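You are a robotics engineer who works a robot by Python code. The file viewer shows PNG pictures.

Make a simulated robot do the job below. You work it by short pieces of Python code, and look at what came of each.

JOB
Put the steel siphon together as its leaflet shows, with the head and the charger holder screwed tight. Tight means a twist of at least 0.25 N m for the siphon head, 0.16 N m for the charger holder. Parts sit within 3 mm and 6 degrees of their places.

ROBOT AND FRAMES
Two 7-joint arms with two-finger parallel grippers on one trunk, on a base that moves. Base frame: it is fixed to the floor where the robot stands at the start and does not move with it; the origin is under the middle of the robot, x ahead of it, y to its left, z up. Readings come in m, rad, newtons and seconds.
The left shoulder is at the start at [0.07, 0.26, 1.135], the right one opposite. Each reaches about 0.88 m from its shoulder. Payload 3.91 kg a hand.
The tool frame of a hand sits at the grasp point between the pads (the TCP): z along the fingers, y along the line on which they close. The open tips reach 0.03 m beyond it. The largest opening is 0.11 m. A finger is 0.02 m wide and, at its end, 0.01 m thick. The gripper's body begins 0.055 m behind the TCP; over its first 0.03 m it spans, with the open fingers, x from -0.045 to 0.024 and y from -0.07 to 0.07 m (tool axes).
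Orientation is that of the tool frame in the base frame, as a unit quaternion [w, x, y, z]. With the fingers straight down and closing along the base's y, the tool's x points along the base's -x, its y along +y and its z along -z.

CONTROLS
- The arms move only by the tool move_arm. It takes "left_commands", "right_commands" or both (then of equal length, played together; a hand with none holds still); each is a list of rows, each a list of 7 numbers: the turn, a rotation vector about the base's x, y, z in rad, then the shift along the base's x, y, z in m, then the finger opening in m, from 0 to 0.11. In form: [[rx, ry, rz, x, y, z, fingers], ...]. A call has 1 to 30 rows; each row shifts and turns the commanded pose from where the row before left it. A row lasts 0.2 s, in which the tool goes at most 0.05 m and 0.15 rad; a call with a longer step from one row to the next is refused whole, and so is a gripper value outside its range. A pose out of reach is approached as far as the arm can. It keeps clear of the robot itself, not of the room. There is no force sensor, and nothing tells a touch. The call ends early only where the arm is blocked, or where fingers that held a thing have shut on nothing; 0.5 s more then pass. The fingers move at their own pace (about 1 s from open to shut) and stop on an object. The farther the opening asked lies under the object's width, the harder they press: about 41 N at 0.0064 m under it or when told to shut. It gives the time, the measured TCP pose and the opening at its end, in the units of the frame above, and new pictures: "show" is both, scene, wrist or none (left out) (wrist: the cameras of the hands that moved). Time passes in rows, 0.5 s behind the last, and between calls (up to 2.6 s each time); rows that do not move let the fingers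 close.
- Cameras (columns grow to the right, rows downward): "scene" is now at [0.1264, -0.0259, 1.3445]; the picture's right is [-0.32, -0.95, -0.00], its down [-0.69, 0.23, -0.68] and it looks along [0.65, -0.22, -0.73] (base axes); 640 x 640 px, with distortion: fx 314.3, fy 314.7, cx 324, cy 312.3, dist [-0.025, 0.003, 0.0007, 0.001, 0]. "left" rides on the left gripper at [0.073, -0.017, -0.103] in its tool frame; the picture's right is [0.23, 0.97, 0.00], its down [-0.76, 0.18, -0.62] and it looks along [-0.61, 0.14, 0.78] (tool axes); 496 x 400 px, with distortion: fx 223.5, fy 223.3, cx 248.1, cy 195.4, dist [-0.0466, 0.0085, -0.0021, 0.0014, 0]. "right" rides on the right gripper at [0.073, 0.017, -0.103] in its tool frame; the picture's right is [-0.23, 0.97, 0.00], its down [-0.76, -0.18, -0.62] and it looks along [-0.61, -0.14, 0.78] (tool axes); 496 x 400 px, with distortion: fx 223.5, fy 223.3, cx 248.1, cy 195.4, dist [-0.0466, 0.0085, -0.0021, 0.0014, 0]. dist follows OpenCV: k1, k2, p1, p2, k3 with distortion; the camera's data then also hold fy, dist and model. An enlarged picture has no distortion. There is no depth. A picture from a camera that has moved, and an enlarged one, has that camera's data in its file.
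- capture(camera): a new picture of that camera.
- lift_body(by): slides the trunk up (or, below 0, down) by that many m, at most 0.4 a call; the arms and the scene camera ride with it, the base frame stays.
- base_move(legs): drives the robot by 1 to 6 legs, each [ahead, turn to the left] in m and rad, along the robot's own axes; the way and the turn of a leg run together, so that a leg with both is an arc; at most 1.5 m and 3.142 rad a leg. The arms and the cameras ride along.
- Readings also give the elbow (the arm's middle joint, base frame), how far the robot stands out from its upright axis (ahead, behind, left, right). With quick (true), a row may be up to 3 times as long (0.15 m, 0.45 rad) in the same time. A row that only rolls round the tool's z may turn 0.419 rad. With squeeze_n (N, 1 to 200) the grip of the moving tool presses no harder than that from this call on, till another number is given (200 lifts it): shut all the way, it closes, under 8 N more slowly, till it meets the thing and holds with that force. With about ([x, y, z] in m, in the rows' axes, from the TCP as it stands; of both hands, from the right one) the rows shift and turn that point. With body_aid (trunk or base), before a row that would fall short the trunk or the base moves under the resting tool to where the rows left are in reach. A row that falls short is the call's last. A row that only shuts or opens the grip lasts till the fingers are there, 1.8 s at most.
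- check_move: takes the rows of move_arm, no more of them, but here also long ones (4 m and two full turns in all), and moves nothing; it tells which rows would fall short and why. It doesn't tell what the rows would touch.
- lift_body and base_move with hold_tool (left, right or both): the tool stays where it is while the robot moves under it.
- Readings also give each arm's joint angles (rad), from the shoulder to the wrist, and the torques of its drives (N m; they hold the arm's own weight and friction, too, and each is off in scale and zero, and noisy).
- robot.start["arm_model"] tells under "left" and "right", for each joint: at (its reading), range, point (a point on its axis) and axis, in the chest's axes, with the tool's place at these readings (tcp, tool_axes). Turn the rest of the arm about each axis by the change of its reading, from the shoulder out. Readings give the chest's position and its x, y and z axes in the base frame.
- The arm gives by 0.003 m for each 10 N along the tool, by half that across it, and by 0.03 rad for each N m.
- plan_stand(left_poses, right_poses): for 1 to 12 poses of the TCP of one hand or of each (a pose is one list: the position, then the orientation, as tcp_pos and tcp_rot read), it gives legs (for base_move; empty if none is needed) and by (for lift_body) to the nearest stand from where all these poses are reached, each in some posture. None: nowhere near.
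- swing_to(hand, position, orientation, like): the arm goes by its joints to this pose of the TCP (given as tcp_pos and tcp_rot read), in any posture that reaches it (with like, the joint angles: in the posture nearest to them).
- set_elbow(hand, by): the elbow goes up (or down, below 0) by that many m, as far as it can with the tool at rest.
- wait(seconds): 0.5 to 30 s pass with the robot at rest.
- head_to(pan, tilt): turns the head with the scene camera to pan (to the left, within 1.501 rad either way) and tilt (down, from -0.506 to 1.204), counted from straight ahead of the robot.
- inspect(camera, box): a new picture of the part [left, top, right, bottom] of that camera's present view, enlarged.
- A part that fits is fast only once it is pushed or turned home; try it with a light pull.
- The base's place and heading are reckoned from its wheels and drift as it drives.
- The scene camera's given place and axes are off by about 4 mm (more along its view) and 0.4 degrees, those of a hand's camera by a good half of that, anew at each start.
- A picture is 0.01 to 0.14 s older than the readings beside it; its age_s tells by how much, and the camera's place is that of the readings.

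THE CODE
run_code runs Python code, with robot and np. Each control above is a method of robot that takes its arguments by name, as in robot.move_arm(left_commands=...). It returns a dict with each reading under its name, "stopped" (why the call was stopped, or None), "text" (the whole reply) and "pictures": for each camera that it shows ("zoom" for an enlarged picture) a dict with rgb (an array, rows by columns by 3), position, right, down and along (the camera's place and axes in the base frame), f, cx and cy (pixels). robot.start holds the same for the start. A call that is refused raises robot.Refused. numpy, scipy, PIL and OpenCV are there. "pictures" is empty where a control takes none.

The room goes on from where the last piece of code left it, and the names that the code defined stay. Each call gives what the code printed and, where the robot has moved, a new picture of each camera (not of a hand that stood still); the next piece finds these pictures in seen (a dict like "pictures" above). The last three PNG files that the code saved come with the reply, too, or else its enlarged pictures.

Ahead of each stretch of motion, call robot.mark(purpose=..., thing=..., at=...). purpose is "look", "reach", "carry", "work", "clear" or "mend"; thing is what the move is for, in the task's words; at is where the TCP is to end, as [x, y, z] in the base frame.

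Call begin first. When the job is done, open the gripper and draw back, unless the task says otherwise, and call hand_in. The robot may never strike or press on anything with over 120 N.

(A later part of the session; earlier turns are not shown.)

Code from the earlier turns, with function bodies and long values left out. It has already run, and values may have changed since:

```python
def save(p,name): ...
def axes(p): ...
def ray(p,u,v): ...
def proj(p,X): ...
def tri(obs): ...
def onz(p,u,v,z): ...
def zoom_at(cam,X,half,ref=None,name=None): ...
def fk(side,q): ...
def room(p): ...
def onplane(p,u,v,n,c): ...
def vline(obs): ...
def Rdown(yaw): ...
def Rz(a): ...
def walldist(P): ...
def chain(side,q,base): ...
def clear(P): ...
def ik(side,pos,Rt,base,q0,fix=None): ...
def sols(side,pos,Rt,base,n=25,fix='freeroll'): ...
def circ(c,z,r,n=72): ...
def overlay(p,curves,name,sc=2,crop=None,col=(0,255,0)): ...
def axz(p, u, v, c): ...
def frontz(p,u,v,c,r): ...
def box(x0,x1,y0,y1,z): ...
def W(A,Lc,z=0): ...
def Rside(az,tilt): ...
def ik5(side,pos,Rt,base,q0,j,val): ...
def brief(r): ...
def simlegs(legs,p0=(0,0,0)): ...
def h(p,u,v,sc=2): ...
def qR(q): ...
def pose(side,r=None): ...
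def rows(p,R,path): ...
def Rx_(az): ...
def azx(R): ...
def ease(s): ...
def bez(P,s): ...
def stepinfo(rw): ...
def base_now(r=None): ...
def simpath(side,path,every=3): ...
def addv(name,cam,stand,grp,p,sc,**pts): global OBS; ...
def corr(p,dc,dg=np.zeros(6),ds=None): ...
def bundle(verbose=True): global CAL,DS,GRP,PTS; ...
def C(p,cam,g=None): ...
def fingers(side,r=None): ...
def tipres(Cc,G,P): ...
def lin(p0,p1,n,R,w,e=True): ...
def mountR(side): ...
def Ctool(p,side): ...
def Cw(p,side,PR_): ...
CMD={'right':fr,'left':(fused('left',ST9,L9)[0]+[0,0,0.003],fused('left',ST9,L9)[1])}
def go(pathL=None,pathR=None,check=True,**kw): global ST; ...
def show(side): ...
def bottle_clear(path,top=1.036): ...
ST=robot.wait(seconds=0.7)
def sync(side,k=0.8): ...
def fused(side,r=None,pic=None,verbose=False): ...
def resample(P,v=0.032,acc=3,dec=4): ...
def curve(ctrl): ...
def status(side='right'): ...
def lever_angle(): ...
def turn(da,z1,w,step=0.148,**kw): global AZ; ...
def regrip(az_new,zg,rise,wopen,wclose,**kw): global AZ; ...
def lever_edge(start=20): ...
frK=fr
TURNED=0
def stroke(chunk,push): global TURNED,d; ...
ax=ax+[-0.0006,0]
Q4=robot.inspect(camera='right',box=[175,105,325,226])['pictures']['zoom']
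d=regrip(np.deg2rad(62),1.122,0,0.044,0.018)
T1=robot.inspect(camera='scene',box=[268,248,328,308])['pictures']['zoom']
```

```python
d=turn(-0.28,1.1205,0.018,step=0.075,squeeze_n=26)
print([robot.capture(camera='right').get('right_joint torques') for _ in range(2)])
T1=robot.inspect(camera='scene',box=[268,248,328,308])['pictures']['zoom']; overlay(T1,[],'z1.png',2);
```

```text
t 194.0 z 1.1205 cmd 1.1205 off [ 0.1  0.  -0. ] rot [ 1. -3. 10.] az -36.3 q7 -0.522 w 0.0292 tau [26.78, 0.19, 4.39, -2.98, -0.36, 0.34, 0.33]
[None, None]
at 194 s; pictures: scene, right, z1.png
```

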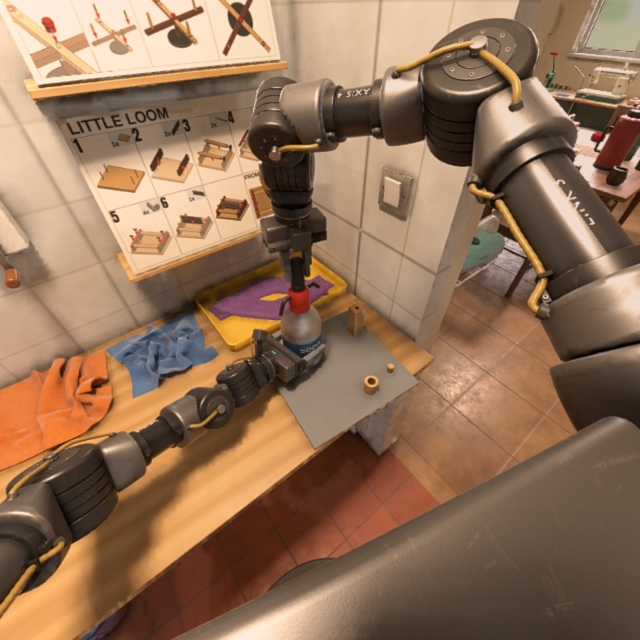

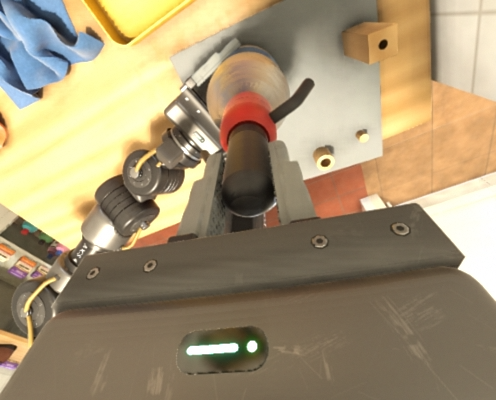

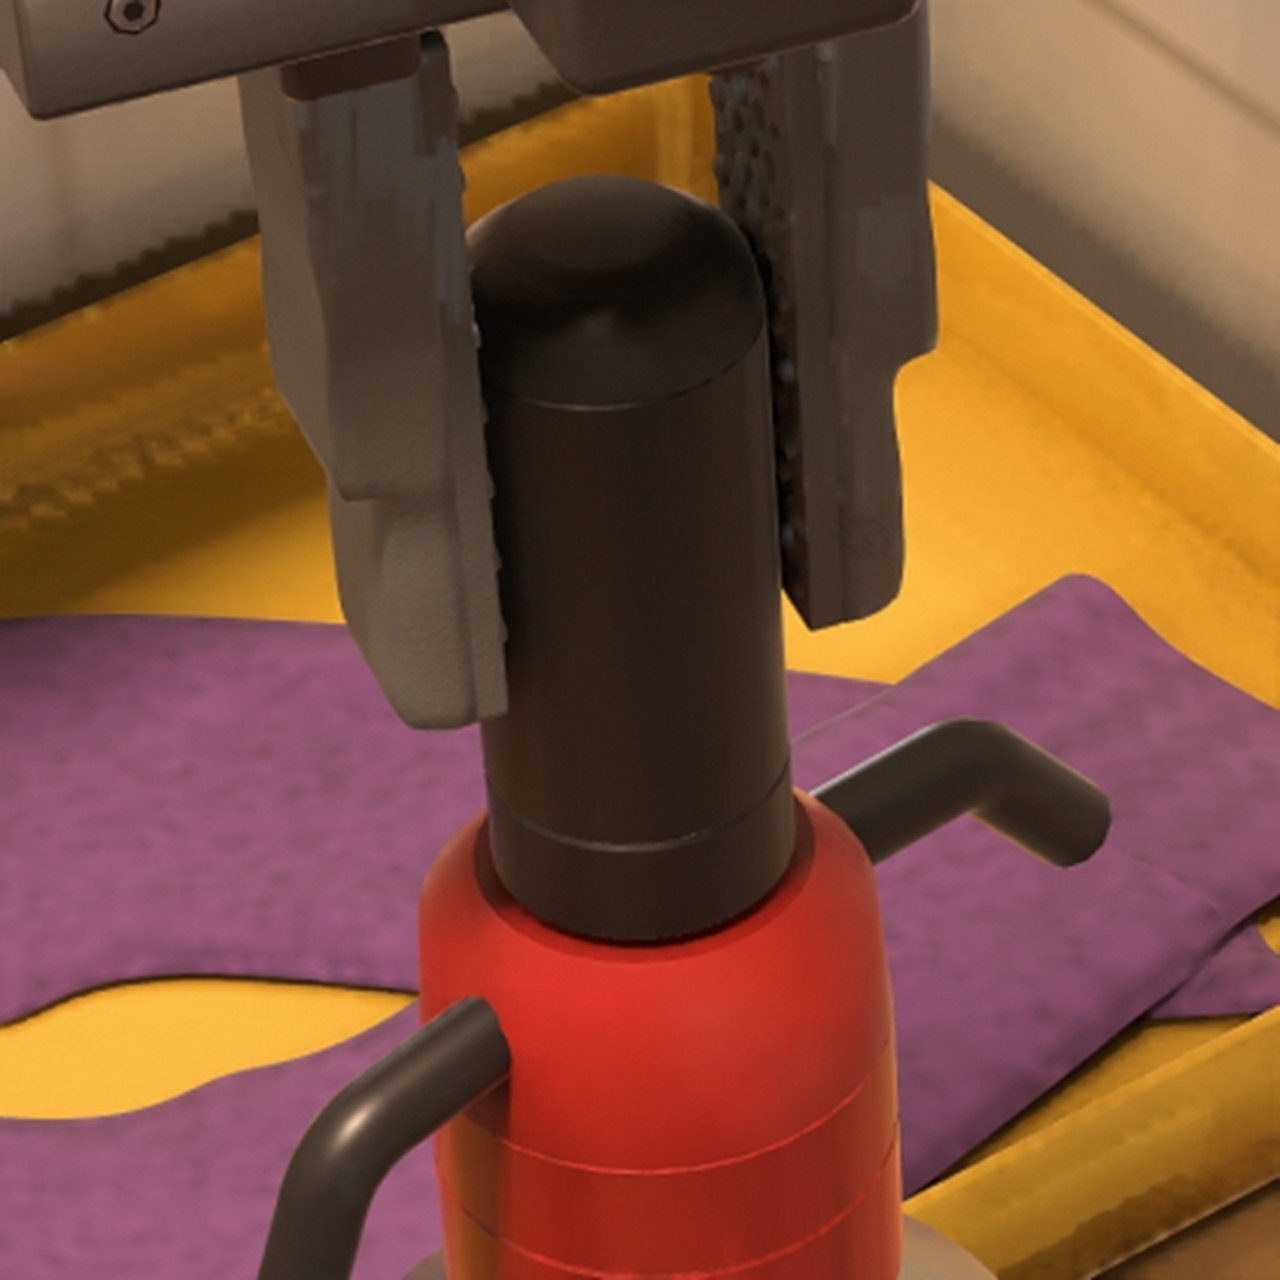

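```python
pr,Rr=CMD['right']; pl,Rl=CMD['left']; pl=pl+[0,0,0.001]
endR=np.r_[ax,1.225]+W(-0.13,-0.01); endL=pl-0.14*Rl[:,2]+[0,0,0.02]
robot.mark(purpose='clear',thing='steel siphon',at=endR.tolist())
go([(pl,Rl,0.11)],[(pr,Rr,0.07)]); print(ST['left_width'],ST['right_width'])
P,s_=resample([pr]+curve([np.r_[ax,1.17],np.r_[ax,1.225],endR]),v=0.026)
pathR=[(p,Rr,0.07) for p in P]; pathL=[(bez([pl,pl-0.08*Rl[:,2],endL],s),Rl,0.11) for s in s_]
if ST['left_width']>0.105 and ST['right_width']>0.05:
    go(pathL,pathR); show('left'); show('right')
U1=robot.inspect(camera='scene',box=[225,240,405,420])['pictures']['zoom']; save(U1,'z1.png')
U2=robot.inspect(camera='scene',box=[240,248,364,372])['pictures']['zoom']
overlay(C(U2,'scene'),[np.array([[*ax,0.83],[*ax,1.145]]),circ(ax,0.8305,0.047),circ(ax,1.0037,0.0237),circ(ax,1.0595,0.0148),circ(ax,1.124,0.0148)],'z2.png',2)
save(robot.inspect(camera='scene',box=[360,155,435,230])['pictures']['zoom'],'z3.png')
```

```text
0.1097 0.0703
left 197.7 [0.625  0.0332 0.9316] off mm [0.3 0.6 1.6] rot off mrad [2.9 1.8 1.8] az -99.6 w 0.1097 
   q [0.852, 0.469, -1.541, 1.658, 0.147, -0.098, -2.218] tau [18.44, 1.03, 7.47, 4.53, 1.92, 0.78, 0.14] elbow [0.502 0.734 1.045] chest z 1.2737
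right 197.7 [ 0.4724 -0.071   1.2237] off mm [-0.4 -0.  -1.3] rot off mrad [ 0.2 -2.6 -1.2] az -36.9 w 0.0703 
   q [2.395, 0.443, -2.115, 1.881, -1.206, 0.649, -0.232] tau [20.58, -1.74, 4.71, -4.5, -0.1, 0.06, 0.0] elbow [ 0.251 -0.026  1.522] chest z 1.2737
at 198 s; pictures: scene, right, left, z1.png, z2.png, z3.png
```

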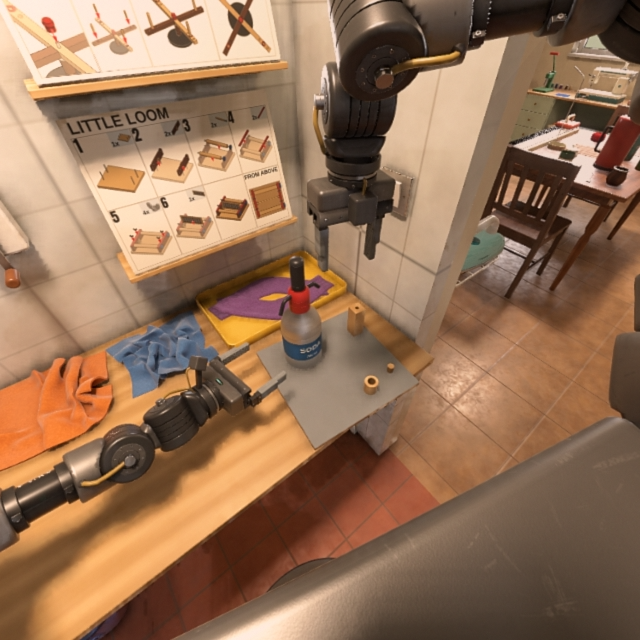

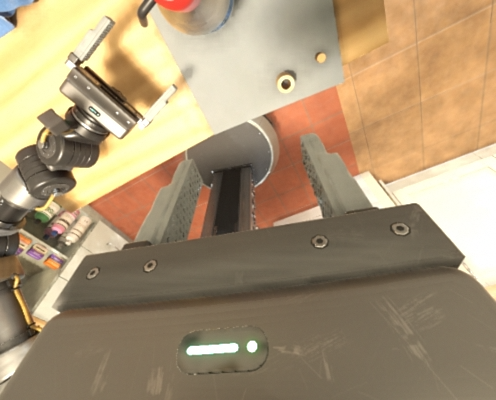

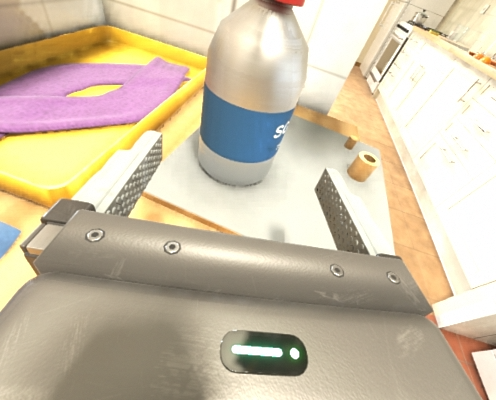

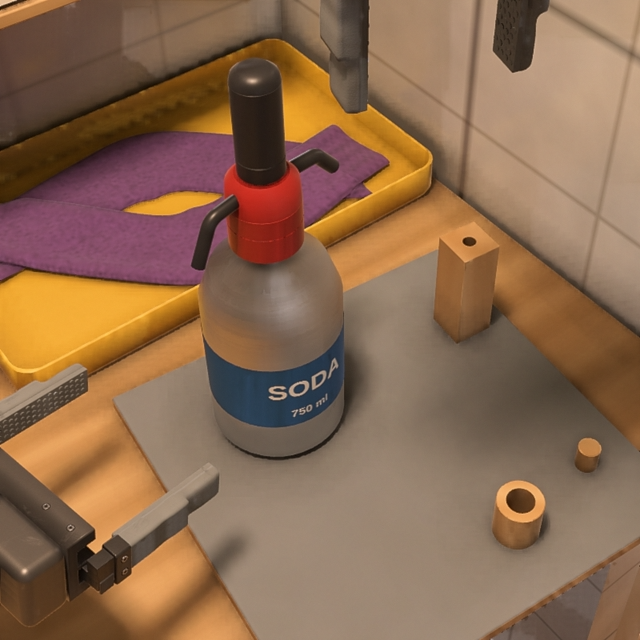

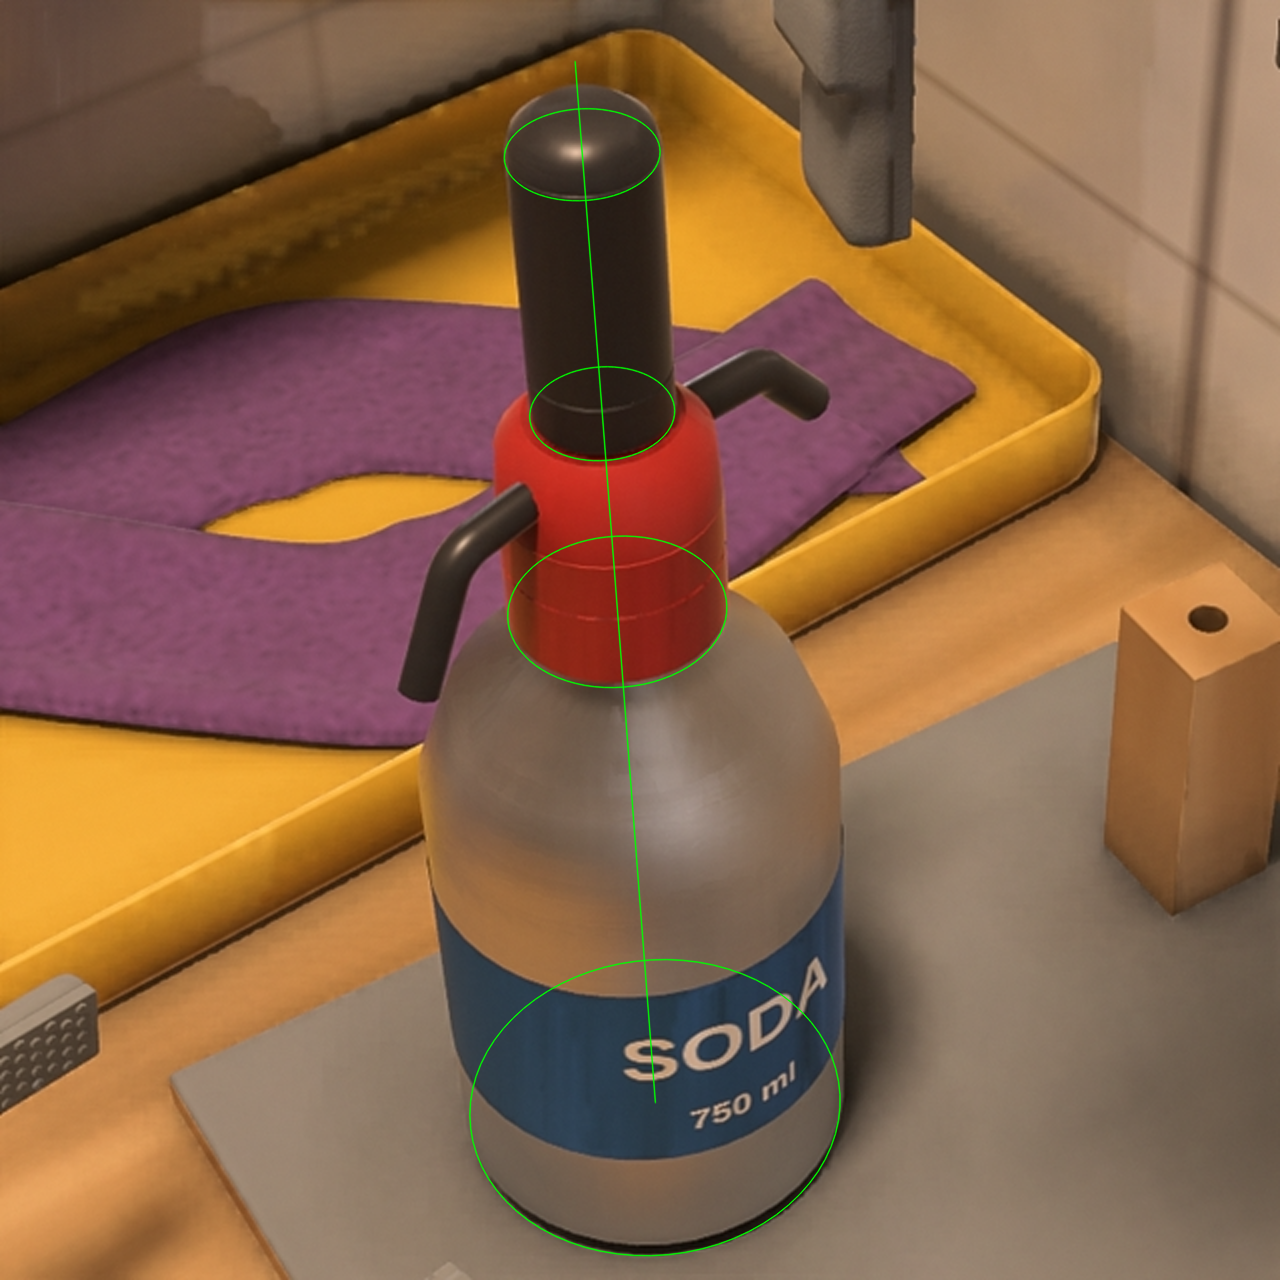

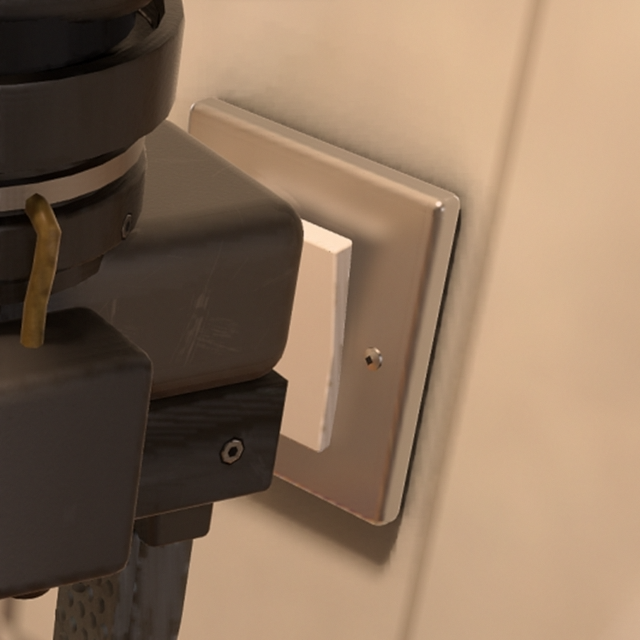

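Request:
hand_in()

```text
Handed in.
```

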